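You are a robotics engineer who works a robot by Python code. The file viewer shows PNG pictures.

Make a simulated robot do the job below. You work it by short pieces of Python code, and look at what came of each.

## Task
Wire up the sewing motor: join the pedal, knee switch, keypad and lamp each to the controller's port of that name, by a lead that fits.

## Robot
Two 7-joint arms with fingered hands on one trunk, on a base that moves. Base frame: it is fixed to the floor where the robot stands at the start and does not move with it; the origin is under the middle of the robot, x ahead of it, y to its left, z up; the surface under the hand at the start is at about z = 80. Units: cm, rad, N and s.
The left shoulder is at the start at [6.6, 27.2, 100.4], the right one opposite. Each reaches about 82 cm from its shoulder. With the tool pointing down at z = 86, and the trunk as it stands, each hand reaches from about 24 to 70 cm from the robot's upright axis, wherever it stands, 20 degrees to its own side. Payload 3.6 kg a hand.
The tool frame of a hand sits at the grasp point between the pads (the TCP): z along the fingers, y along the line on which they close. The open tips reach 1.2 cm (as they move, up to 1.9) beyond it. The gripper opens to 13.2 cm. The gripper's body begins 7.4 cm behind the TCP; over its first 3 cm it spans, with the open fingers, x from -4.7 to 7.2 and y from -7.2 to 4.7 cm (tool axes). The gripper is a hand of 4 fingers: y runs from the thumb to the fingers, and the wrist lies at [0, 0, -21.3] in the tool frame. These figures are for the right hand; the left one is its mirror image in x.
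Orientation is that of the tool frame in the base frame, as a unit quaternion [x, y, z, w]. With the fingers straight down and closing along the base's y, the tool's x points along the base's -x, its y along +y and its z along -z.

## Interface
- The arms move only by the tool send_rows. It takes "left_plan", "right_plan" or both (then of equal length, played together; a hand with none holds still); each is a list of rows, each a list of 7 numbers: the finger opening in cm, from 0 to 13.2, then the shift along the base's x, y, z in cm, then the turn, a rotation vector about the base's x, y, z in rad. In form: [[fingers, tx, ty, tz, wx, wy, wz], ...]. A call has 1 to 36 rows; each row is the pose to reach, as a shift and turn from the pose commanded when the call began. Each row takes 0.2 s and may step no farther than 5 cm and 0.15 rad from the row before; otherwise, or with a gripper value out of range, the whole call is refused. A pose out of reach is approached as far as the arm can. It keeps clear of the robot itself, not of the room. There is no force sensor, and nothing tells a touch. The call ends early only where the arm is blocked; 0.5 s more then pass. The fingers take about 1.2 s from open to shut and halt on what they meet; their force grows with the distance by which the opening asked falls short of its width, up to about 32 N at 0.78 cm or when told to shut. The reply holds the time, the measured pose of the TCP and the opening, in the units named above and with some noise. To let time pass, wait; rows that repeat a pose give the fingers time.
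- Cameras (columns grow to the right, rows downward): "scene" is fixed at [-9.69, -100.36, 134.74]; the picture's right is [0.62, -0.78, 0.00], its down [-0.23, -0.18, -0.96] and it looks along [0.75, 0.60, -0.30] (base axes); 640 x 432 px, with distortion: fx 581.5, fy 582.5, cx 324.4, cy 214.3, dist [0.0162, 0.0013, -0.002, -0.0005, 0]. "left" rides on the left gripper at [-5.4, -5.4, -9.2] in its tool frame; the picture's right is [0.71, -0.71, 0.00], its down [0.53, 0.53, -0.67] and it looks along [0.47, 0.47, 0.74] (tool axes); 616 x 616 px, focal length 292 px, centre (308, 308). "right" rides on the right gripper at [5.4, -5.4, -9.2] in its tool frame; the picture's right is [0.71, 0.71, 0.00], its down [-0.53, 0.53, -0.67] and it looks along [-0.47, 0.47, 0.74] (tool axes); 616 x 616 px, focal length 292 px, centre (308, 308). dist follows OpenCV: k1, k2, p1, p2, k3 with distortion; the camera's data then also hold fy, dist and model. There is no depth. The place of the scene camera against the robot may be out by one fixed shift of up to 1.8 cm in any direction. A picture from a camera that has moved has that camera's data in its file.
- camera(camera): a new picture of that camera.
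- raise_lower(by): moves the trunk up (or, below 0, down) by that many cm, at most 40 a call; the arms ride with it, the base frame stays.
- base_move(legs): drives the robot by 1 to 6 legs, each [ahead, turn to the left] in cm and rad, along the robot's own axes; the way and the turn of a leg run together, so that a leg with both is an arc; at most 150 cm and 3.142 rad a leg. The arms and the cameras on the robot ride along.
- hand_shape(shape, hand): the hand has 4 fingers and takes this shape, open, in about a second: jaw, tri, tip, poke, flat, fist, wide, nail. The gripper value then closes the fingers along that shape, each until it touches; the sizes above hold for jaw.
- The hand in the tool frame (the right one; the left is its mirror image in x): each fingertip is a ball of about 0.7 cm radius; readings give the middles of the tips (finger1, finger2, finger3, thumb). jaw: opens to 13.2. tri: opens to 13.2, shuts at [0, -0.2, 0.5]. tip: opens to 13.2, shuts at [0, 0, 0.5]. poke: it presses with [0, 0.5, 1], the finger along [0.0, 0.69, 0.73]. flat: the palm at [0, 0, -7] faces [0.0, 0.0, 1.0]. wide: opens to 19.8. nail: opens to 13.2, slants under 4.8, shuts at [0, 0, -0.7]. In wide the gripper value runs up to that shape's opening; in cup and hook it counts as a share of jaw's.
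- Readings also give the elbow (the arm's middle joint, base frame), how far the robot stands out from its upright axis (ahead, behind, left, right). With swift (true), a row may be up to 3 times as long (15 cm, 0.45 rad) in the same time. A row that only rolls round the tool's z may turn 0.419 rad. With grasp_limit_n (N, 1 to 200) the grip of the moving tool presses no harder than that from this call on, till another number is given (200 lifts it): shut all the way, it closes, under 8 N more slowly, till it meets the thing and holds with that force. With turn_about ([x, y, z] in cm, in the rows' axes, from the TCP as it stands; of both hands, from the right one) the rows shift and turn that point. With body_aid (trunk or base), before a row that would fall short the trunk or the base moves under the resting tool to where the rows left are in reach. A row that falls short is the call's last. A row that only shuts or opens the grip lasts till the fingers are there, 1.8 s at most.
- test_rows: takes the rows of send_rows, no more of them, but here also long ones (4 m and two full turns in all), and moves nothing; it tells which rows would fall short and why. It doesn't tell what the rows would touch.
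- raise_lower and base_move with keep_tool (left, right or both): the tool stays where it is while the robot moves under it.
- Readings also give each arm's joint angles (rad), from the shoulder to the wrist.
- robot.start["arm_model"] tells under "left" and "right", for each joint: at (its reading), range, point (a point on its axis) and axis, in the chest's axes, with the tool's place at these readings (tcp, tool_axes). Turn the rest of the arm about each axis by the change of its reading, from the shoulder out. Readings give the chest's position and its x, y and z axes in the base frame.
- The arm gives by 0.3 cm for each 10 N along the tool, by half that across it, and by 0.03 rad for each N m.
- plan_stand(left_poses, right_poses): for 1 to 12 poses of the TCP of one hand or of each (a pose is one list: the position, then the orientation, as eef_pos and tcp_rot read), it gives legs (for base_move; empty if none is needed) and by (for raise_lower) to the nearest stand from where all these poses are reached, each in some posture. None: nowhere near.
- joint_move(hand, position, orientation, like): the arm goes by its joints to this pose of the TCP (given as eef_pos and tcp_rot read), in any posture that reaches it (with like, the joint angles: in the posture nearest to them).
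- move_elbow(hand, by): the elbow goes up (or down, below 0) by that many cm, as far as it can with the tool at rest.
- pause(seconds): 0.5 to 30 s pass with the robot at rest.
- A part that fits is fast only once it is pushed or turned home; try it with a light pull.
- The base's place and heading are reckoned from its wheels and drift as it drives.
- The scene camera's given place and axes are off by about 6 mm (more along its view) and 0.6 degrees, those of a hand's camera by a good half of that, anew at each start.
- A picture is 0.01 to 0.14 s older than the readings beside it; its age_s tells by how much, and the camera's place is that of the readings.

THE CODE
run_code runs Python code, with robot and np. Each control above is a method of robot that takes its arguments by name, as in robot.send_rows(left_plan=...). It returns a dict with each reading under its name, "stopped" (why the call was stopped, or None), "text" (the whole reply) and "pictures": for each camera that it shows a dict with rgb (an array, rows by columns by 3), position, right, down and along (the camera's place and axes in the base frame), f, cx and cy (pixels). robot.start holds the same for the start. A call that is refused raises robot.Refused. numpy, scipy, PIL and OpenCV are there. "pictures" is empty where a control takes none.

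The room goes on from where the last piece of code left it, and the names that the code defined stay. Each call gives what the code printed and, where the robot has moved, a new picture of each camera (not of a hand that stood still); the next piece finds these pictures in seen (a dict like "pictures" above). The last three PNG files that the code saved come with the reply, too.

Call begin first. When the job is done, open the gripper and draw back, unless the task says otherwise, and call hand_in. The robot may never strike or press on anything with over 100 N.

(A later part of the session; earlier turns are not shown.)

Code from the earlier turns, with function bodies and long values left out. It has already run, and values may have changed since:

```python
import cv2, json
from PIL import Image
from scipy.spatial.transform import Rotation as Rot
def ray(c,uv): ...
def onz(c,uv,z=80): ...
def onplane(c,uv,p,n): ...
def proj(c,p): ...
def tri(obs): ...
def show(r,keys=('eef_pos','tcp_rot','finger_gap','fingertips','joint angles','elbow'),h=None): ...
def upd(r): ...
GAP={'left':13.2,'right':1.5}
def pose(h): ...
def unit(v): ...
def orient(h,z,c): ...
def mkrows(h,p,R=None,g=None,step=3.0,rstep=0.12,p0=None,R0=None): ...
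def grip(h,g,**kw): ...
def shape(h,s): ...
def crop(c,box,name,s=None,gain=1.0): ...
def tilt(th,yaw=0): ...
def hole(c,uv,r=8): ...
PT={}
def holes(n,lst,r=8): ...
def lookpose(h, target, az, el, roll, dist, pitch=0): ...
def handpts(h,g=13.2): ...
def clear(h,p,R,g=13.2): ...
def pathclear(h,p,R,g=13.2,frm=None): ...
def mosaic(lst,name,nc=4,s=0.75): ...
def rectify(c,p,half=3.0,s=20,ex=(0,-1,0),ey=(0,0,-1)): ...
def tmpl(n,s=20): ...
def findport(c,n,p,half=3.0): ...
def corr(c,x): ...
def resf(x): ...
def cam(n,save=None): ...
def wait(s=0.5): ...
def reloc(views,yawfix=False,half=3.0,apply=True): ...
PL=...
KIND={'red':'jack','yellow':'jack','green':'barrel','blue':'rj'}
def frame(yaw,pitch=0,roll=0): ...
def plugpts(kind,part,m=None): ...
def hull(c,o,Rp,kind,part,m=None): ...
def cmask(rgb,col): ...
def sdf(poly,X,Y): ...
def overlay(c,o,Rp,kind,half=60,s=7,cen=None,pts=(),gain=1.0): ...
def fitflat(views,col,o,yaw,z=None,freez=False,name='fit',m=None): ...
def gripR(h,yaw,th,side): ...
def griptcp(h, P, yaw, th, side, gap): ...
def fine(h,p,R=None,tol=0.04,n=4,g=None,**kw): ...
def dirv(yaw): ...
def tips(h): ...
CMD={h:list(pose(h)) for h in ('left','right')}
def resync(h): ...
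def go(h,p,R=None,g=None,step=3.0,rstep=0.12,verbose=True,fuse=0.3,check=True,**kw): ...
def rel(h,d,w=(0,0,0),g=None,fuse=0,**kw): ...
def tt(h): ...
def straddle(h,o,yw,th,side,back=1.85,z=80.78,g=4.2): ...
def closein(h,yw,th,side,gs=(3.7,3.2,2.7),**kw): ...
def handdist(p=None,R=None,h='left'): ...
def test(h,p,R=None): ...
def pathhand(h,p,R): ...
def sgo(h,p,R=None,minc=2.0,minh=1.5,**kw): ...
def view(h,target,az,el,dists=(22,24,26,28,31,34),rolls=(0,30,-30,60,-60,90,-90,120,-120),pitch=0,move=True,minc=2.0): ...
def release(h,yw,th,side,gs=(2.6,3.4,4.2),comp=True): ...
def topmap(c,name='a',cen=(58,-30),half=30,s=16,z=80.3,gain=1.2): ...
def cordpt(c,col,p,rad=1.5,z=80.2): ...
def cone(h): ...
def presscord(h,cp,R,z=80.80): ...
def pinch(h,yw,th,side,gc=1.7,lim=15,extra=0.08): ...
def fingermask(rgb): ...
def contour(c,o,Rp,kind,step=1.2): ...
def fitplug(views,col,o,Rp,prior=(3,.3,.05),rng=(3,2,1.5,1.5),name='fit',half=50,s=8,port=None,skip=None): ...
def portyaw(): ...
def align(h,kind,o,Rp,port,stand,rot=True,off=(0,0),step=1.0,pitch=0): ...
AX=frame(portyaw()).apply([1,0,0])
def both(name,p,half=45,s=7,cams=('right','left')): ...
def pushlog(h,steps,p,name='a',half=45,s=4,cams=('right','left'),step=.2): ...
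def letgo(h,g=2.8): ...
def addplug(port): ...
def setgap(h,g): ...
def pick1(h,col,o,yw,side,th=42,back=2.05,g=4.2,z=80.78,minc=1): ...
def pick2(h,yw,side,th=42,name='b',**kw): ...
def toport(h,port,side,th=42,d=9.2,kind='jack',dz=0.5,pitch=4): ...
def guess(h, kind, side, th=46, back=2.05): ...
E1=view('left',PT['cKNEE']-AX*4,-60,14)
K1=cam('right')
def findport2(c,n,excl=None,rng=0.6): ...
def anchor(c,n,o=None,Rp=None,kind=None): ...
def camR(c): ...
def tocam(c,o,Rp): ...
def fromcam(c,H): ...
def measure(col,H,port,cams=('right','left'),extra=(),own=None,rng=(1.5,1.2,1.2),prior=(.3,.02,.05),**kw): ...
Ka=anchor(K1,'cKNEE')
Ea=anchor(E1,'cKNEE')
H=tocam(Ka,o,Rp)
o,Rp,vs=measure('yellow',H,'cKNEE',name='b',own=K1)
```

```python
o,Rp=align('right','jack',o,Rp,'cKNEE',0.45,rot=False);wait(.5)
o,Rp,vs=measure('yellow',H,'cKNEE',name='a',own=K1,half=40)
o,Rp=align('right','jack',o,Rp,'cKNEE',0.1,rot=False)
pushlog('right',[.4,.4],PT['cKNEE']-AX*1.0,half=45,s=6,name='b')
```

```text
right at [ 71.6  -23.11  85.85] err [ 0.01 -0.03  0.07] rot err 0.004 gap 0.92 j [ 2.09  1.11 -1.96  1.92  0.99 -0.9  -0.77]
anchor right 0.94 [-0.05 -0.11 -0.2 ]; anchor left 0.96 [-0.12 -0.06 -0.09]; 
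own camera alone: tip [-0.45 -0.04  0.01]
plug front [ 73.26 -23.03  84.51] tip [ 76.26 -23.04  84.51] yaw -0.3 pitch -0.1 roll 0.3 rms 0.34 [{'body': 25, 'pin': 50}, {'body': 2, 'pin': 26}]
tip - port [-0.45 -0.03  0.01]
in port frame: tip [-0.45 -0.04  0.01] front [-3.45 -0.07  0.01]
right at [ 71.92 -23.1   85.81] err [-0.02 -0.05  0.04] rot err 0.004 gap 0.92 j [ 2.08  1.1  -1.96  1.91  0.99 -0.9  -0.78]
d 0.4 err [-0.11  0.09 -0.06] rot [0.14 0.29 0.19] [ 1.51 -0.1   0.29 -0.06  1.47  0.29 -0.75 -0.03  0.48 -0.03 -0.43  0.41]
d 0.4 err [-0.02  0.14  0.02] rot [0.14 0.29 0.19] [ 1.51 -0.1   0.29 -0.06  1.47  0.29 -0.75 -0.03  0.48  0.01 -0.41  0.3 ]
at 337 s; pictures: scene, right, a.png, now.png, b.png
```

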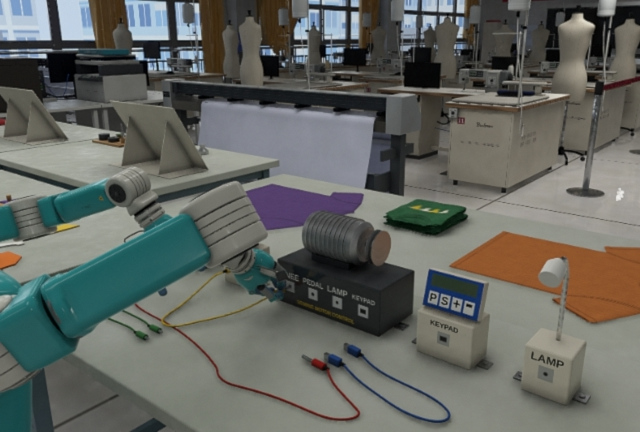

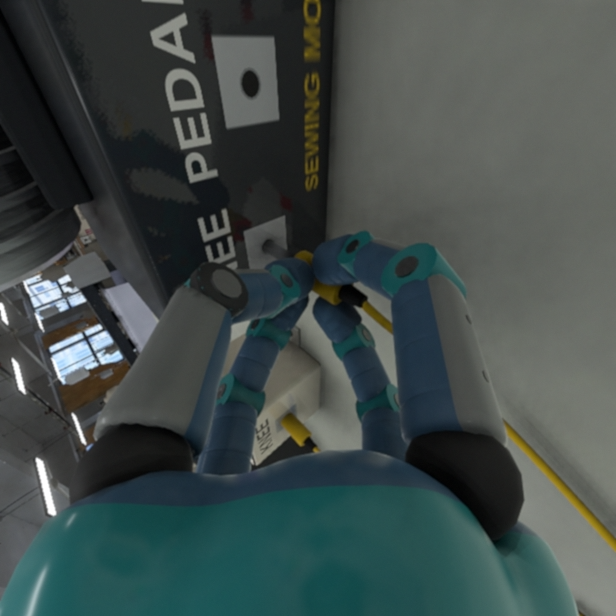

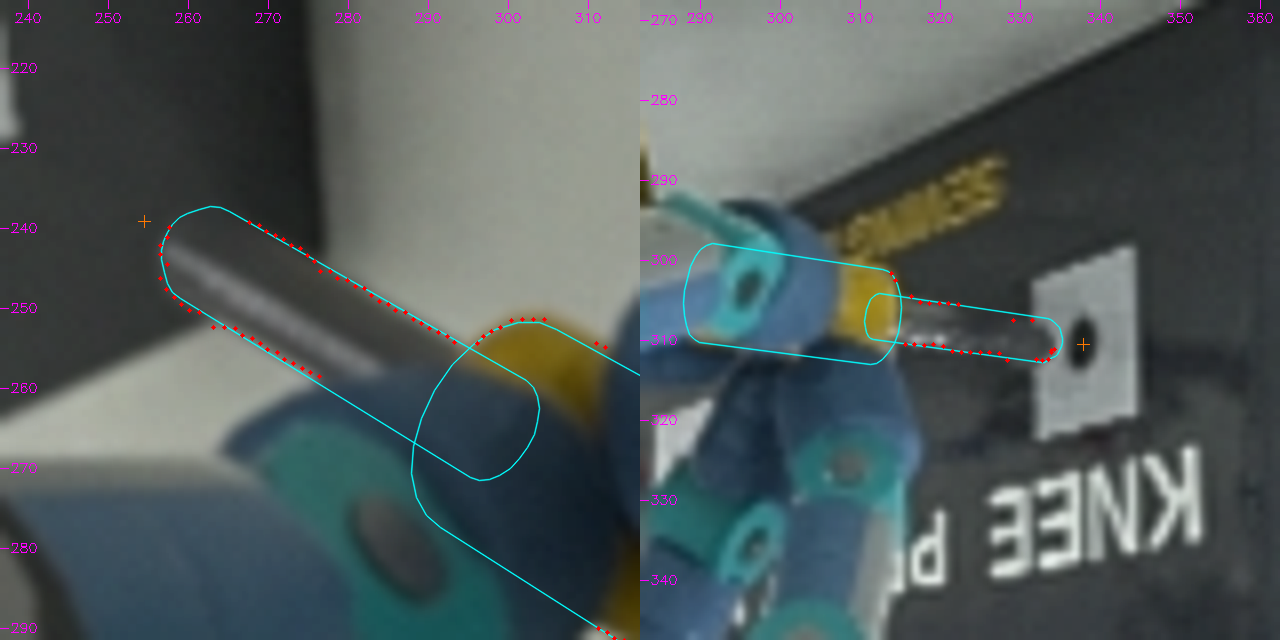

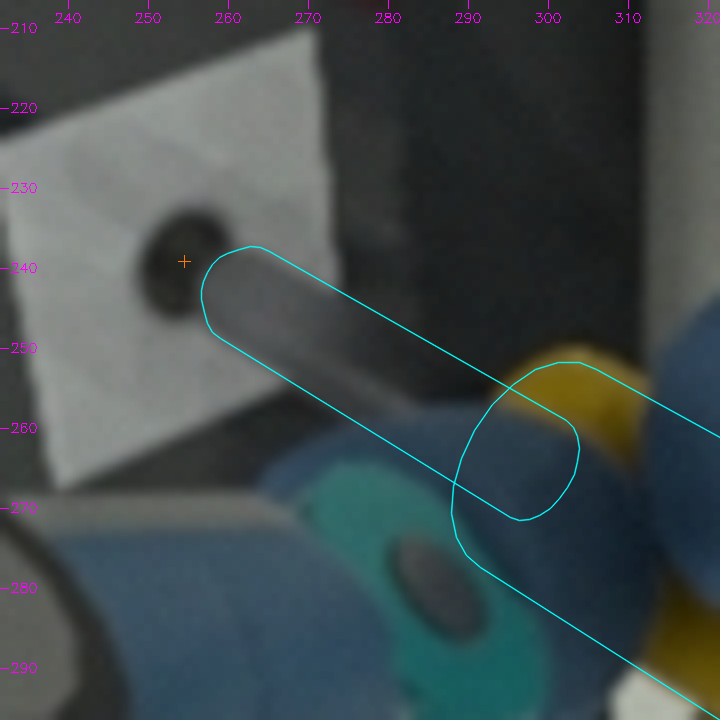

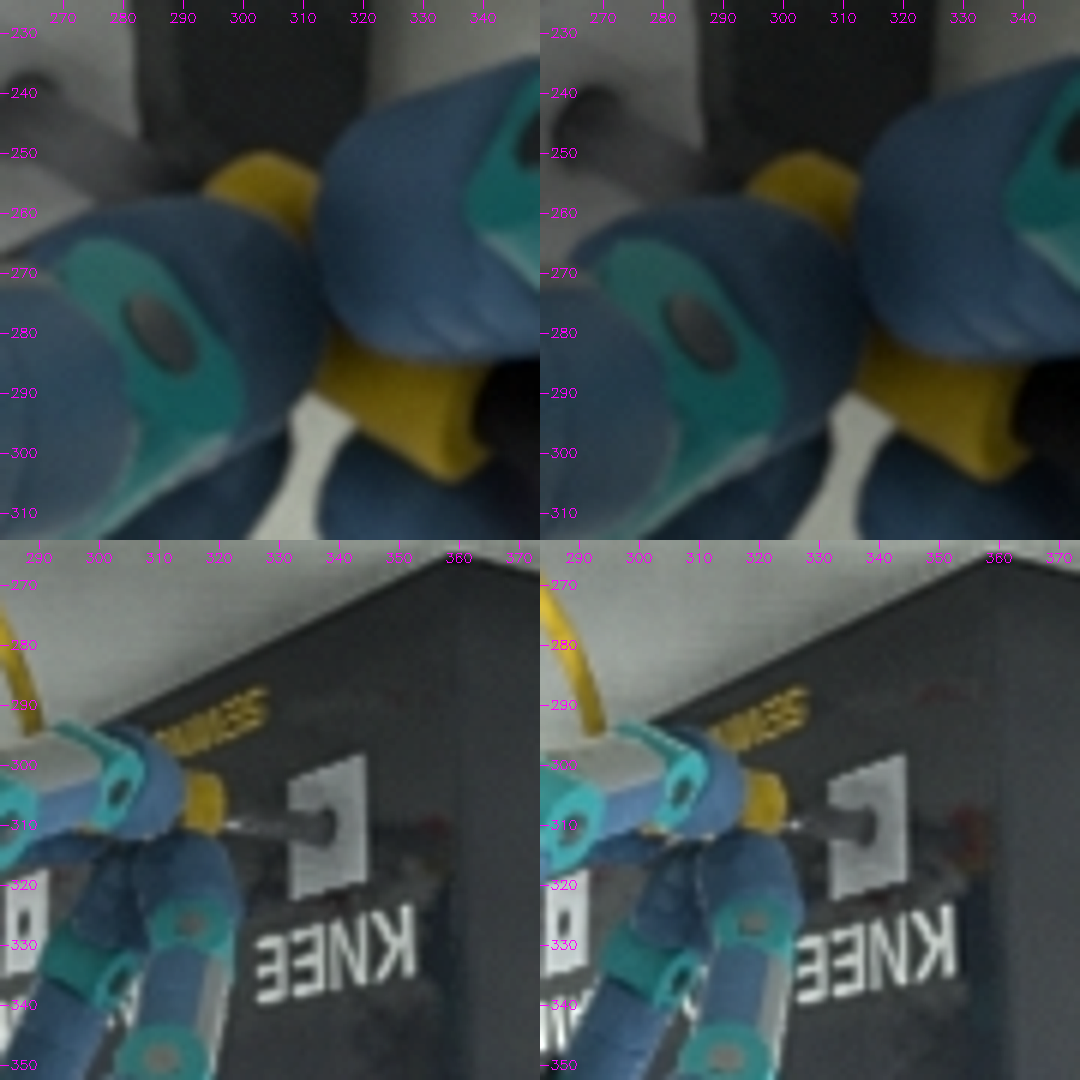

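```python
pushlog('right',[1.5,.8,.4,.25,.2],PT['cKNEE']-AX*1.0,half=40,s=4,name='b')
```

```text
d 1.5 err [-0.21 -0.09  0.04] rot [0.24 0.53 0.23] [ 1.41  0.03  0.34 -0.06  1.47  0.29 -0.75 -0.03  0.48 -0.02 -0.2   0.29]
d 0.8 err [-0.51  0.07 -0.02] rot [0.06 0.98 0.27] [ 1.41  0.03  0.34 -0.06  1.47  0.29 -0.75 -0.03  0.48 -0.02 -0.2   0.29]
d 0.4 err [-0.43  0.14  0.16] rot [0.06 0.98 0.27] [ 1.41  0.03  0.34 -0.06  1.47  0.29 -0.75 -0.03  0.48 -0.02 -0.2   0.29]
d 0.25 err [-0.56  0.02  0.09] rot [0.13 0.95 0.1 ] [ 1.41  0.03  0.34 -0.06  1.47  0.29 -0.75 -0.03  0.48 -0.02 -0.2   0.29]
d 0.2 err [-0.74  0.02  0.08] rot [0.3  1.01 0.18] [ 1.41  0.03  0.34 -0.06  1.47  0.29 -0.75 -0.03  0.48 -0.02 -0.2   0.29]
at 345 s; pictures: scene, right, b.png
```

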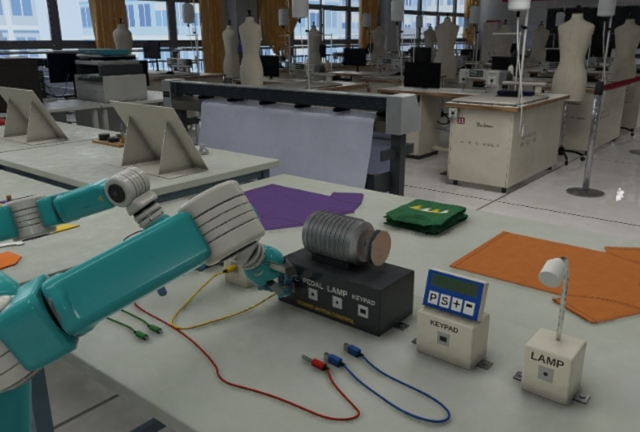

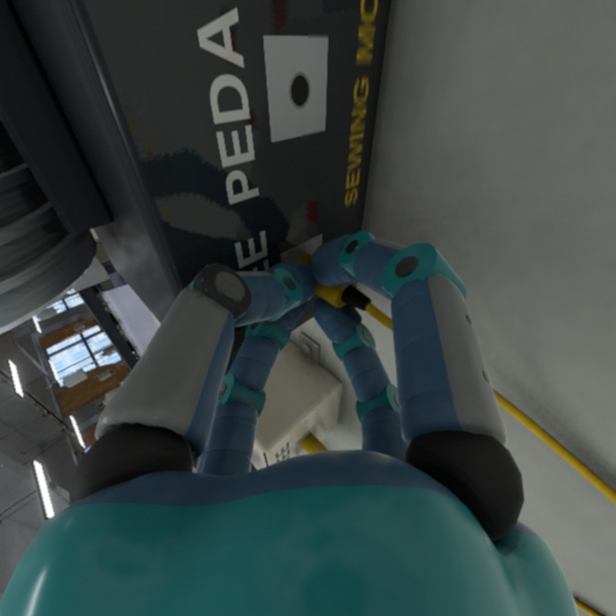

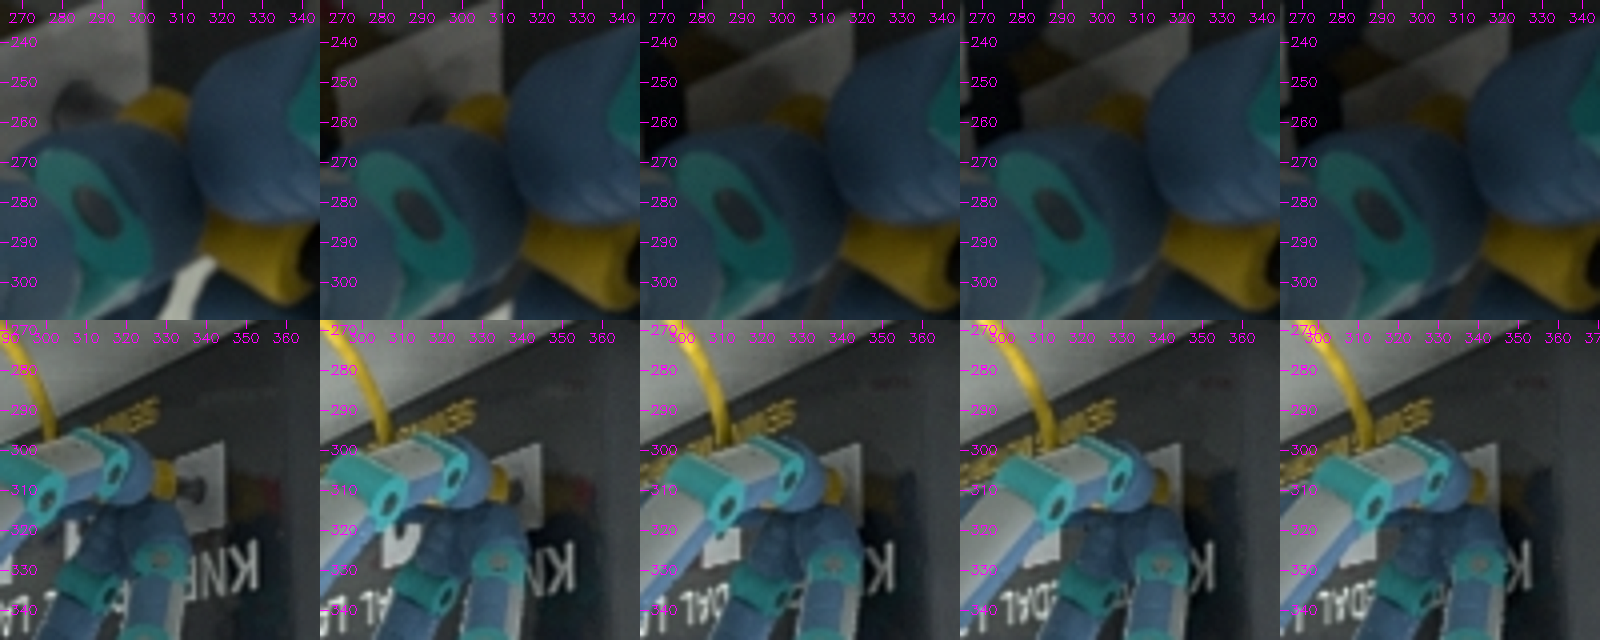

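```python
def letgo(h,g=2.9):
    GAP[h]=g;upd(robot.send_rows(**{h+'_plan':[[g,0,0,0,0,0,0]]}));print('open',tt(h),pose(h)[0]-CMD[h][0])
    rel(h,-AX*1.0+[0,0,0.25],g=3.5,step=.55,verbose=False,check=False);print(tt(h))
    rel(h,-AX*0.7+[0,0,0.5],step=.5,verbose=False,check=False)
    rel(h,-AX*1.0+[0,0,3.0],step=1,verbose=False,check=False)
    rel(h,-AX*4+[0,0,2.0],step=2)
def seat(col,port,cams=('right','left'),name='b'):
    kind=KIND[col];o=PT[port].copy();Rp=frame(portyaw())
    vs=[anchor(cam(n),port,o-AX*.05,Rp,kind) for n in cams]
    mosaic([overlay(c,o,Rp,kind,half=40,s=9,cen=proj(c,o-AX),gain=1.4) for c in vs],name,2,1)
    return vs
pushlog('right',[-1.0,.9],PT['cKNEE']-AX*1.0,half=40,s=6,name='a')
letgo('right');addplug('cKNEE')
vs=seat('yellow','cKNEE')
```

```text
d -1.0 err [ 0.2  -0.03  0.17] rot [ 0.31 -0.15  0.15] [ 1.39  0.02  0.36 -0.01  1.46  0.43 -0.75 -0.03  0.48 -0.02 -0.2   0.29]
d 0.9 err [-0.53 -0.03  0.04] rot [0.13 0.95 0.1 ] [ 1.39  0.06  0.41  0.09  1.47  0.21 -0.75 -0.03  0.48 -0.02 -0.2   0.29]
open [ 2.32 -0.01  0.48  0.03  2.52  0.42 -1.63  0.01  0.18 -0.04 -1.48  0.29] [-0.68  0.04 -0.2 ]
[ 2.37  0.01  0.52  0.06  2.41  0.53 -2.34  0.04  0.43  0.   -2.35  0.49]
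right at [ 69.01 -23.13  91.63] err [-0.08 -0.13  0.11] rot err 0.004 gap 3.5 j [ 2.23  1.19 -1.95  2.    1.14 -0.96 -0.85]
anchor right 0.98 [ 0.01 -0.09 -0.03]; anchor left 0.96 [-0.1 -0.1  0.1];
at 354 s; pictures: scene, right, a.png, b.png
```

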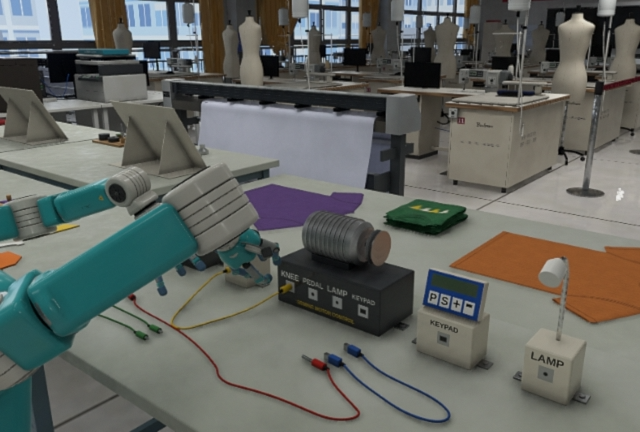

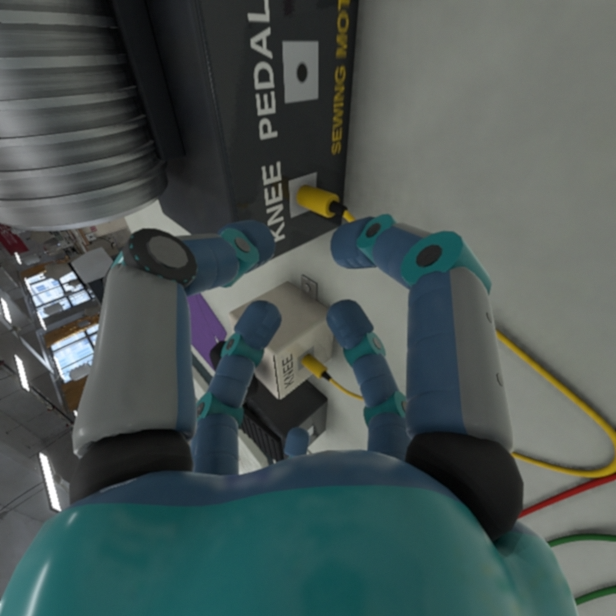

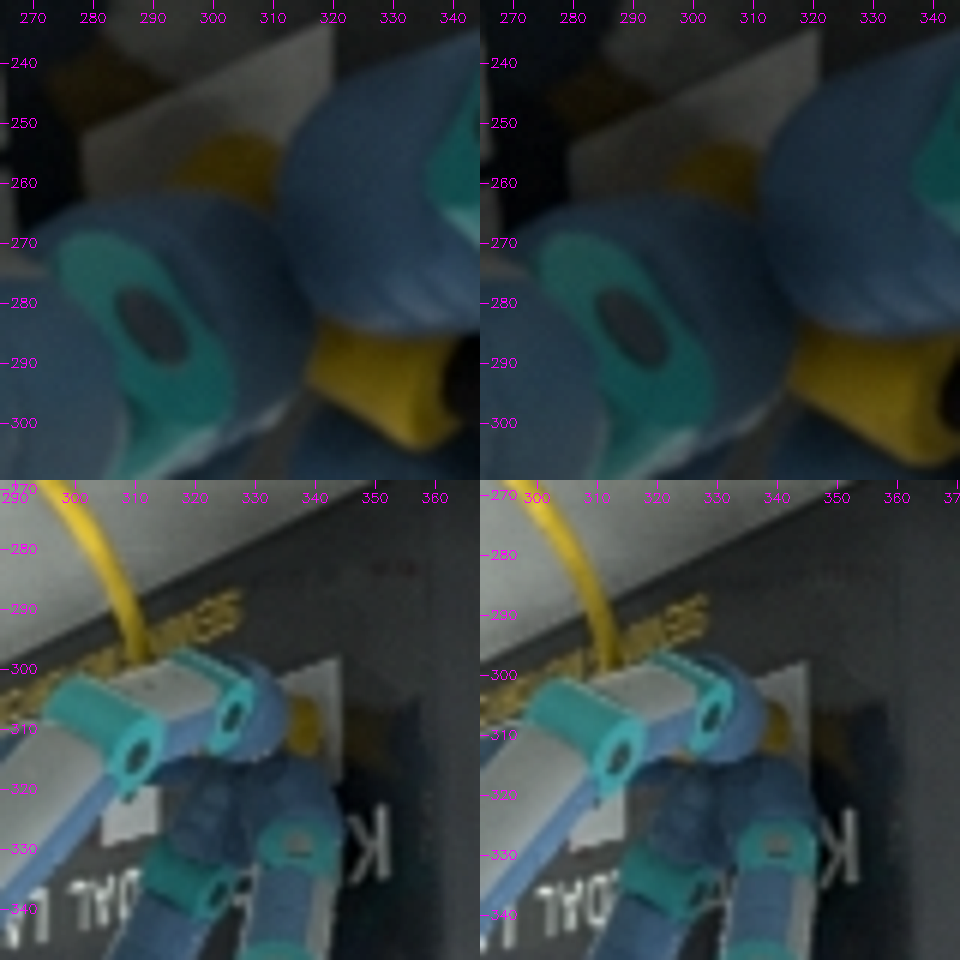

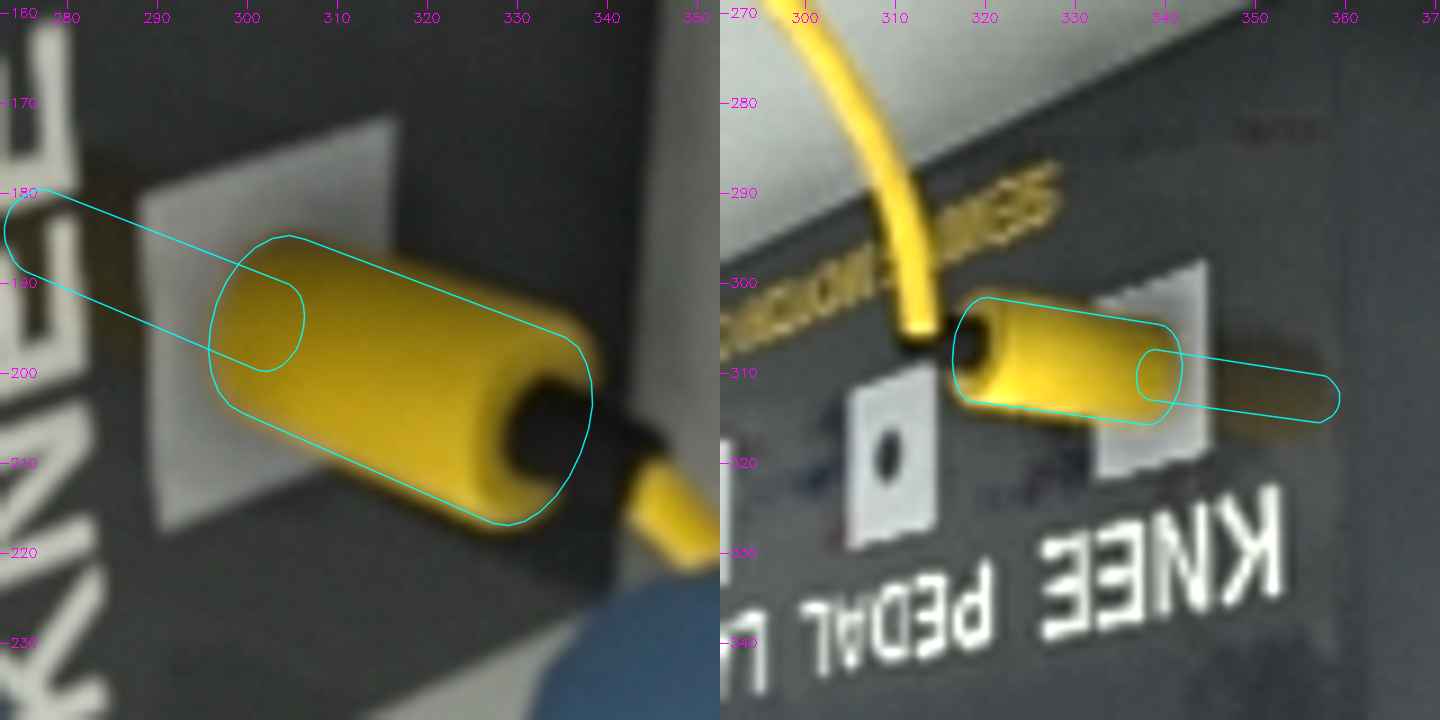

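```python
rel('left',[-3,14,10])
rel('right',[-8,-10,4])
setgap('right',13.2)
T3=view('right',[60,-48,80],0,55,dists=(26,30),rolls=(0,30,-30))
topmap(T3,'a',cen=(58,-46),half=16,s=28);
cp,cy=cordpt(T3,'red',[57,-51],rad=1.0);print(cp,cy)
```

```text
left at [60.4   7.31 98.82] err [-0.02  0.07  0.13] rot err 0.003 gap 13.18 j [ 1.59  0.84 -0.68  1.77 -1.55  1.54  2.59]
right at [ 61.16 -32.91  95.59] err [0.07 0.09 0.07] rot err 0.004 gap 3.5 j [ 2.35  1.64 -1.95  2.25  1.25 -1.04 -1.14]
view 26 0 [ 51.59 -48.    91.27]
[ 57.18 -51.08  80.2 ] 64.91040307507399
at 363 s; pictures: scene, right, left, a.png
```

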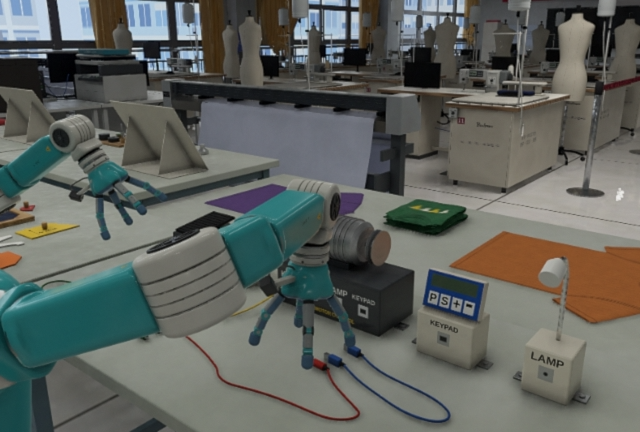

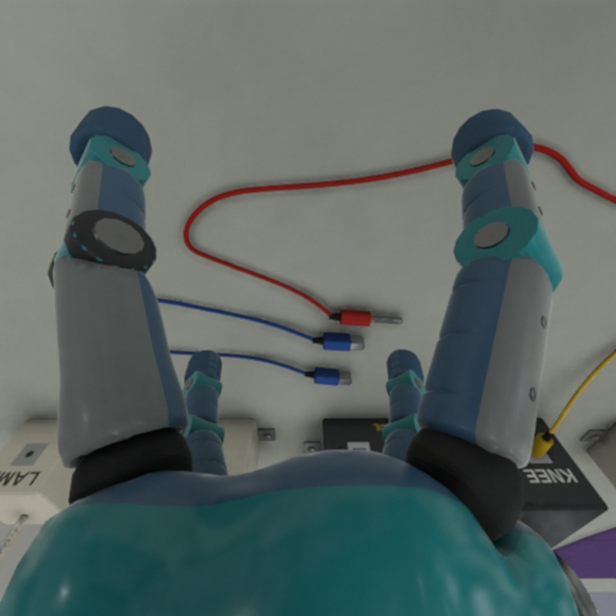

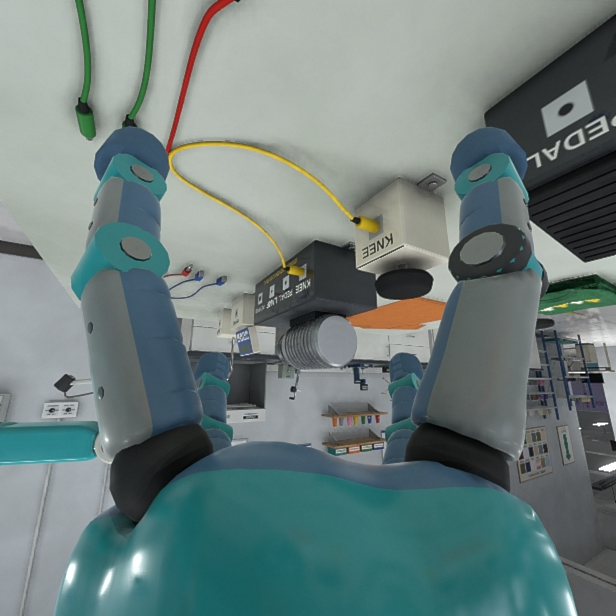

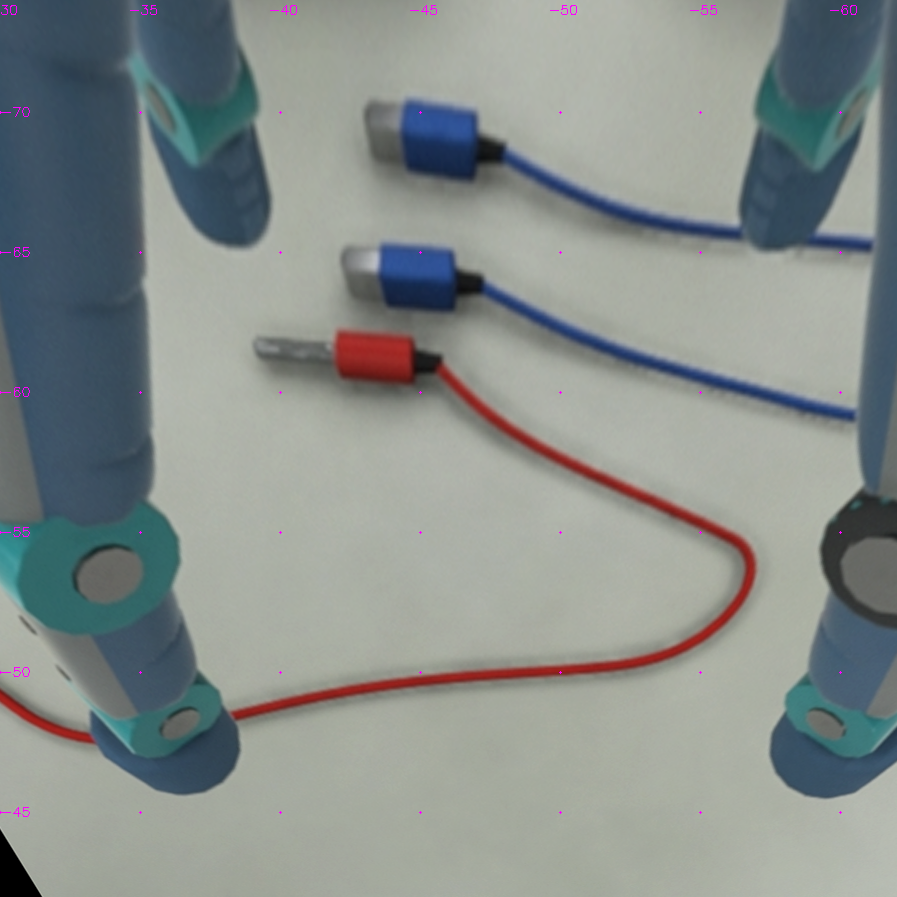

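```python
cp,cy=cordpt(T3,'red',[58.3,-49],rad=.8);print(cp,cy)
cone('right')
R=orient('right',[0,0,-1],dirv(cy%180-180))
presscord('right',cp,R)
rel('right',[-3,0,0],[0,0,-.15],step=.8)
rel('right',[-1.5,3.5,0],[0,0,-.15],step=.8)
rel('right',[0,0,1],step=.4);rel('right',[0,0,7])
setgap('right',13.2)
T3=view('right',[58,-42,80],20,55,dists=(24,28),rolls=(0,30,-30))
topmap(T3,'a',cen=(58,-44),half=14,s=30);
```

```text
[ 58.26 -48.97  80.2 ] 59.75163038718781
[ 0.59 -0.06  0.33 -0.05  0.81  0.4  -0.59  0.04  0.32 -0.02 -0.8   0.38]
right at [ 58.29 -48.93  86.13] err [0.03 0.04 0.13] rot err 0.002 gap 0.62 j [ 2.12  1.55 -2.05  1.53  1.99 -1.41 -1.58]
right at [ 58.29 -48.9   81.33] err [0.03 0.07 0.03] rot err 0.002 gap 0.62 j [ 2.01  1.54 -2.05  1.57  1.96 -1.29 -1.56]
[ 57.47 -49.13  80.85  58.14 -47.92  80.81  59.15 -48.68  80.81  58.58 -49.88  80.83]
right at [ 55.39 -48.99  81.37] err [ 0.13 -0.02  0.07] rot err 0.003 gap 0.62 j [ 2.09  1.64 -2.12  1.7   1.93 -1.29 -1.37]
right at [ 53.77 -45.44  81.33] err [0.01 0.03 0.03] rot err 0.005 gap 0.61 j [ 2.12  1.65 -2.1   1.84  1.89 -1.28 -1.09]
right at [ 53.78 -45.44  82.21] err [ 0.02  0.03 -0.09] rot err 0.006 gap 0.62 j [ 2.13  1.65 -2.09  1.83  1.9  -1.32 -1.09]
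right at [ 53.76 -45.5   89.28] err [-0.   -0.03 -0.02] rot err 0.005 gap 0.62 j [ 2.25  1.67 -2.04  1.77  1.96 -1.5  -1.11]
view 24 0 [ 51.18 -44.48  89.63]
at 383 s; pictures: scene, right, a.png
```

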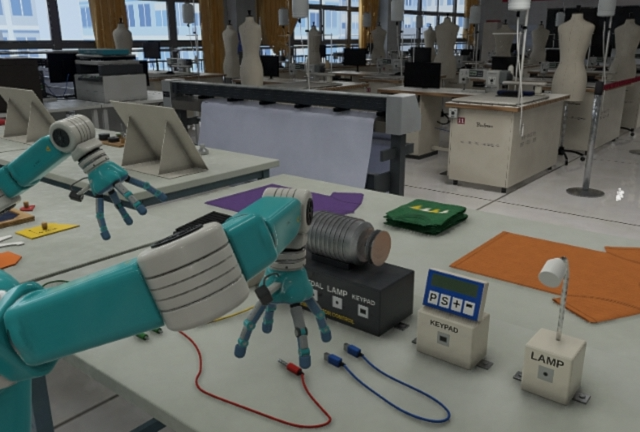

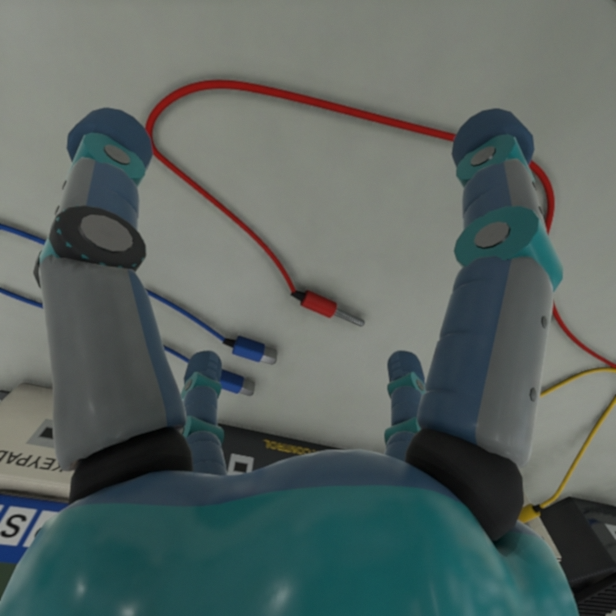

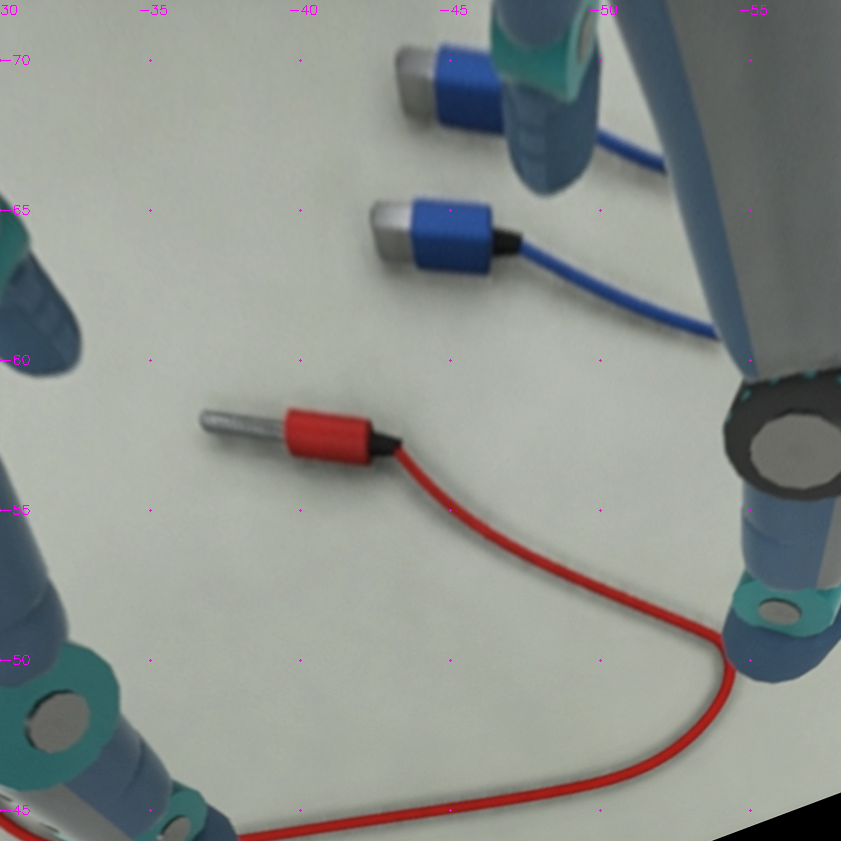

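```python
oP,yP=fitflat([T3],'red',[57.3,-39.6],83,name='c')
setgap('right',4.2)
p,R=griptcp('right',oP+[0,0,8],20,42,'R',4.2);print(test('right',p,R).split('\n')[0][:200])
sgo('right',p,R)
p,R=griptcp('right',oP-dirv(yP)*2+[0,0,0.2],yP,42,'R',4.2);print(test('right',p,R).split('\n')[0][:200])
```

```text
red front centre [ 57.36 -39.78  80.65] yaw 82.5
every row is in reach
right at [ 58.45 -39.36  90.35] err [0.04 0.04 0.03] rot err 0.001 gap 4.1 j [ 2.12  1.94 -1.9   2.16  1.63 -0.78 -2.04]
right hand would fall short: row 3, 4 (row 3: joint 7 at its end (1 is at the shoulder); short by 0.7 cm and 0.105 rad; another posture of the arm reaches the last pose; with body_aid the robot looks
at 391 s; pictures: scene, right, c.png
```

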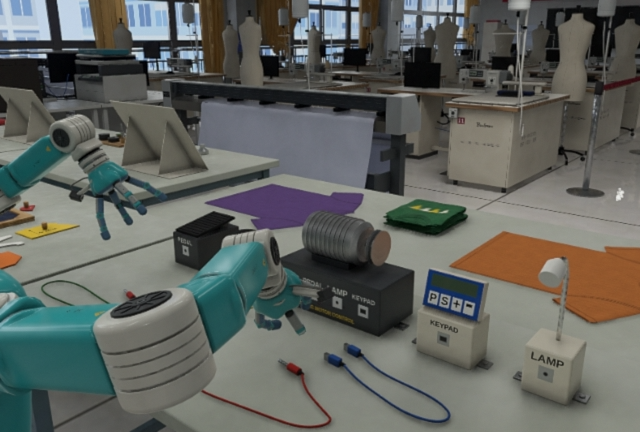

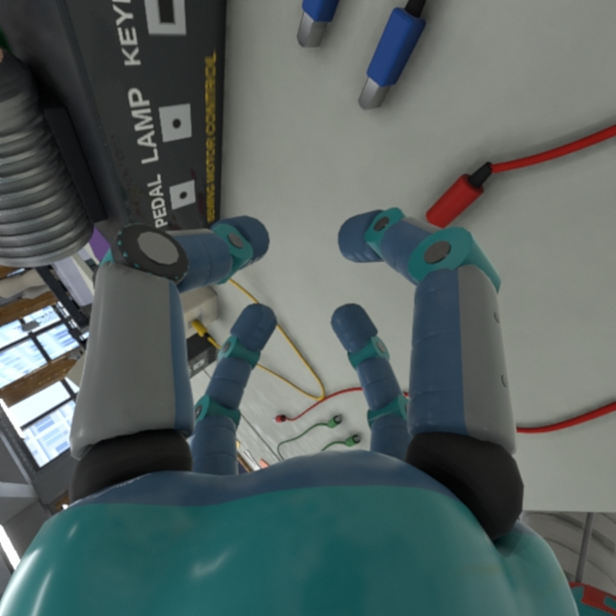

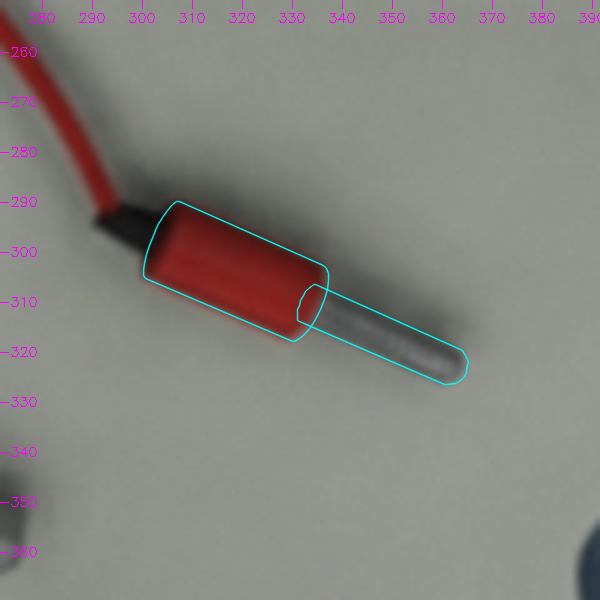

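```python
def lay(h,P,yw,side,th=42,z=80.95,up=7):
    p,R=griptcp(h,[P[0],P[1],z+3],yw,th,side,1.6);assert sgo(h,p,R,minc=.5,step=2,rstep=.08)
    p,R=griptcp(h,[P[0],P[1],z],yw,th,side,1.6);go(h,p,R,step=1,fuse=0);print(tips(h)[:,2])
    release(h,yw,th,side)
    rel(h,[0,0,up],step=1.5)
p,R=griptcp('right',oP+[0,0,9],50,30,'B',4.2);sgo('right',p,R)
c=pick1('right','red',oP,yP,'L',back=1.8)
pick2('right',yP,'L')
```

```text
right at [ 58.07 -38.61  91.11] err [-0.21  0.07  0.05] rot err 0.003 gap 4.1 j [ 2.09  1.77 -1.84  1.85  2.16 -1.07 -1.3 ]
right at [ 57.23 -40.3   88.32] err [-0.04  0.16 -0.  ] rot err 0.004 gap 4.1 j [ 1.95  1.68 -1.95  1.54  2.67 -1.26 -0.71]
right at [ 57.35 -40.51  82.46] err [ 0.08 -0.05  0.01] rot err 0.002 gap 4.17 j [ 1.86  1.64 -2.03  1.55  2.72 -1.13 -0.84]
[ 55.55 -38.47  83.45  59.52 -38.96  83.34  59.1  -41.88  80.75  55.26 -41.33  80.87]
pre [ 2.29  0.06  0.43 -0.01  2.32  0.53 -2.13 -0.03  0.49 -0.01 -2.1   0.41] [82.9  82.81 80.73 80.8 ]
shut [ 0.7   0.03  0.53  0.    0.57  0.61 -1.51 -0.03  0.31 -0.03 -1.47  0.44] [81.94 81.81 81.03 80.95] 1.53
right at [ 57.22 -41.15  84.74] err [ 0.03 -0.04 -0.04] rot err 0.003 gap 1.31 j [ 1.89  1.67 -1.99  1.53  2.69 -1.2  -0.81]
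[ 0.7   0.03  0.53 -0.03  0.42  0.47 -1.43  0.01  0.38 -0.01 -1.7   0.38]
at 406 s; pictures: scene, right, a.png, b.png
```

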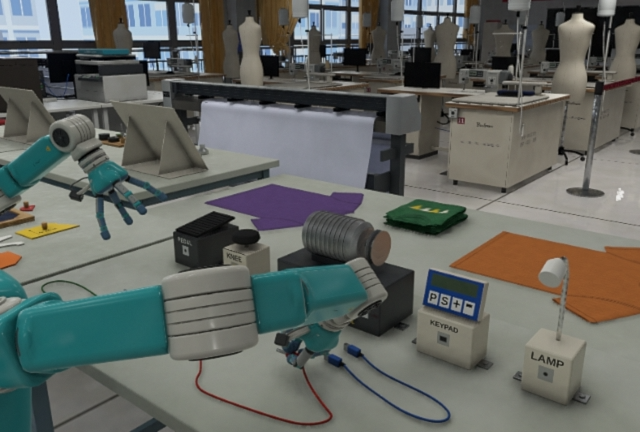

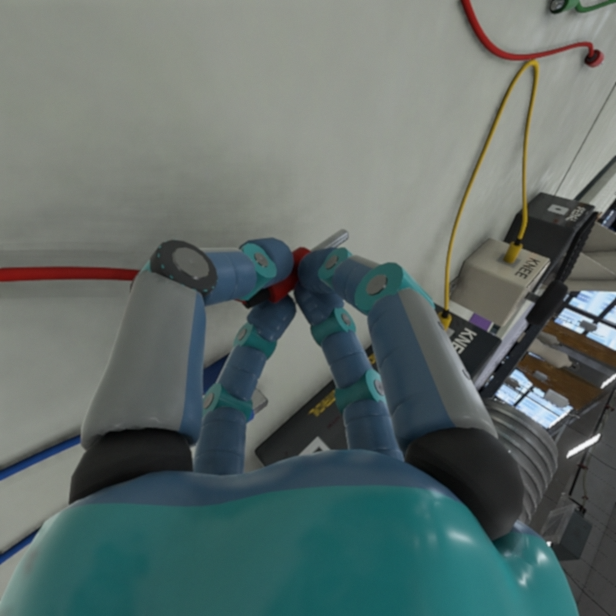

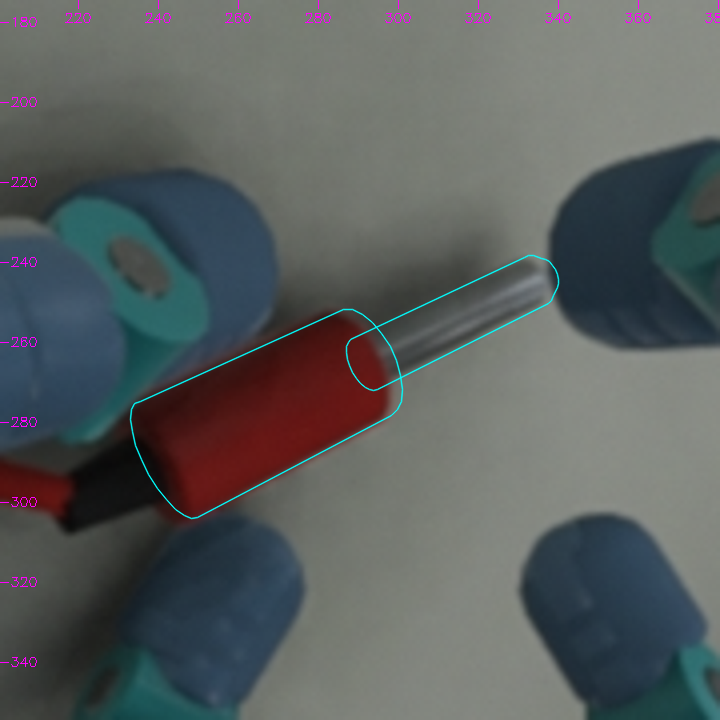

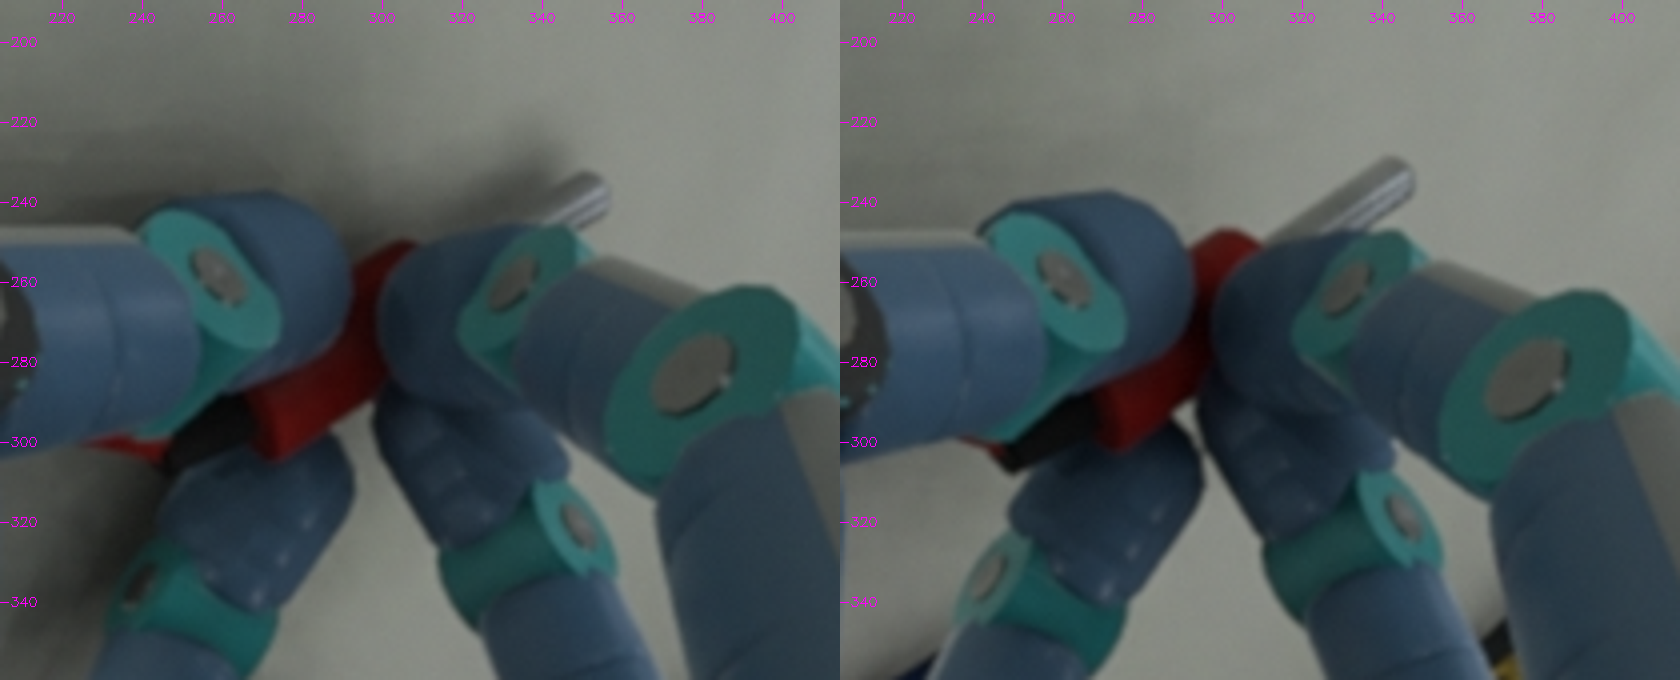

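```python
lay('right',[64,-32],0,'L')
setgap('right',13.2)
T3=view('right',[65,-32,80],0,55,dists=(24,28),rolls=(0,30,-30))
topmap(T3,'a',cen=(62,-32),half=14,s=30);
```

```text
right at [ 64.44 -32.05  84.8 ] err [ 0.01 -0.05 -0.21] rot err 0.008 gap 1.26 j [ 2.08  1.47 -2.    2.16  1.02 -0.88  2.17]
right at [ 64.49 -32.15  82.03] err [ 0.06 -0.15  0.02] rot err 0.005 gap 1.26 j [ 2.02  1.45 -2.02  2.16  0.92 -0.83  2.24]
[81.98 81.77 81.07 81.09]
[ 2.77  0.    0.47 -0.05  2.78  0.56 -2.8  -0.01  0.52 -0.11 -2.93  0.47]
right at [ 64.98 -32.    89.56] err [-0.08  0.   -0.02] rot err 0.007 gap 4.12 j [ 2.2   1.49 -1.99  2.11  1.22 -0.9   2.01]
view 24 0 [ 57.74 -32.    89.63]
at 422 s; pictures: scene, right, a.png
```

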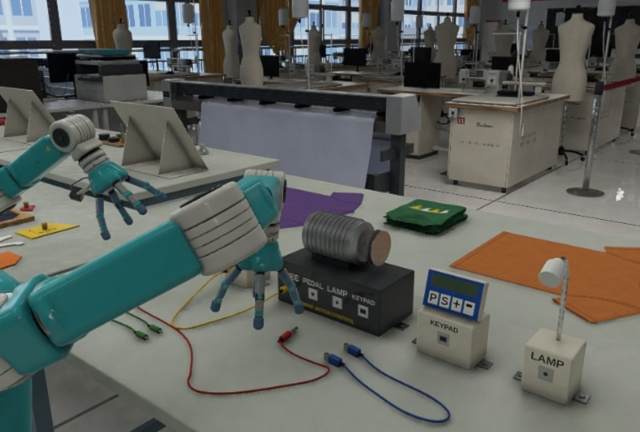

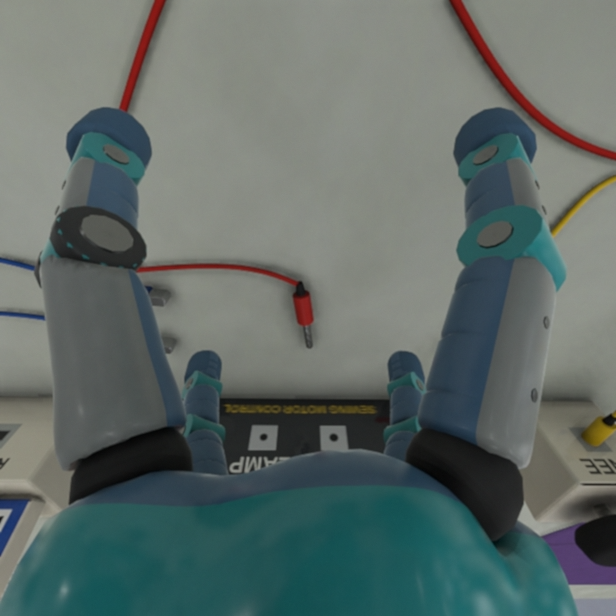

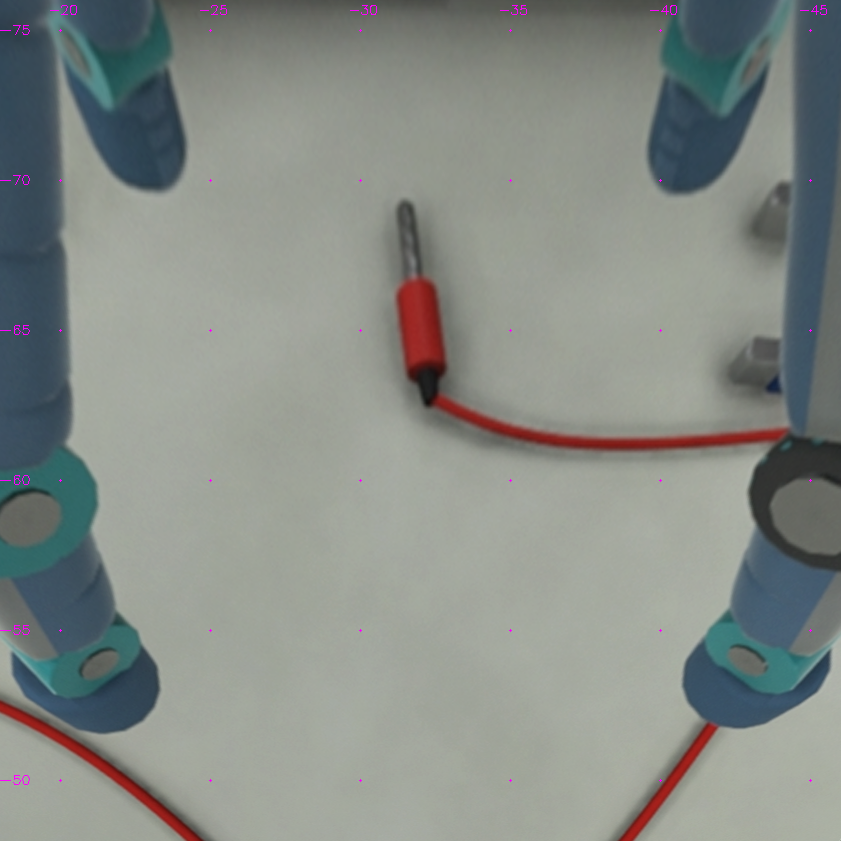

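```python
oP,yP=fitflat([T3],'red',[66.2,-31.8],8,name='c')
c=pick1('right','red',oP,yP,'R')
pick2('right',yP,'R')
K0=cam('right')
```

```text
red front centre [ 66.1  -31.84  80.65] yaw 7.7
right at [ 65.11 -31.92  88.38] err [-0.06  0.05  0.06] rot err 0.008 gap 4.3 j [ 2.08  1.54 -1.89  2.1   1.23 -0.82 -1.31]
right at [ 65.22 -31.98  82.37] err [ 0.05 -0.01 -0.08] rot err 0.007 gap 4.3 j [ 1.93  1.49 -1.91  2.12  1.03 -0.76 -1.15]
[ 64.23 -34.04  80.64  63.85 -30.21  80.74  66.68 -29.9   83.26  67.24 -33.68  83.3 ]
pre [ 2.09 -0.04  0.53  0.    2.01  0.32 -2.22 -0.01  0.59 -0.01 -2.35  0.52] [80.71 80.89 82.7  82.81]
shut [ 1.57  0.04  0.33 -0.04  1.65  0.47 -0.69 -0.02  0.57  0.01 -0.54  0.67] [81.08 80.98 82.01 81.84] 0.56
right at [ 64.61 -31.99  84.74] err [ 0.1   0.06 -0.04] rot err 0.005 gap 0.4 j [ 2.    1.53 -1.91  2.14  1.1  -0.78 -1.2 ]
[ 1.41 -0.03  0.34  0.02  1.65  0.34 -0.69 -0.02  0.57 -0.03 -0.09  0.52]
at 439 s; pictures: scene, right, c.png, a.png, b.png
```

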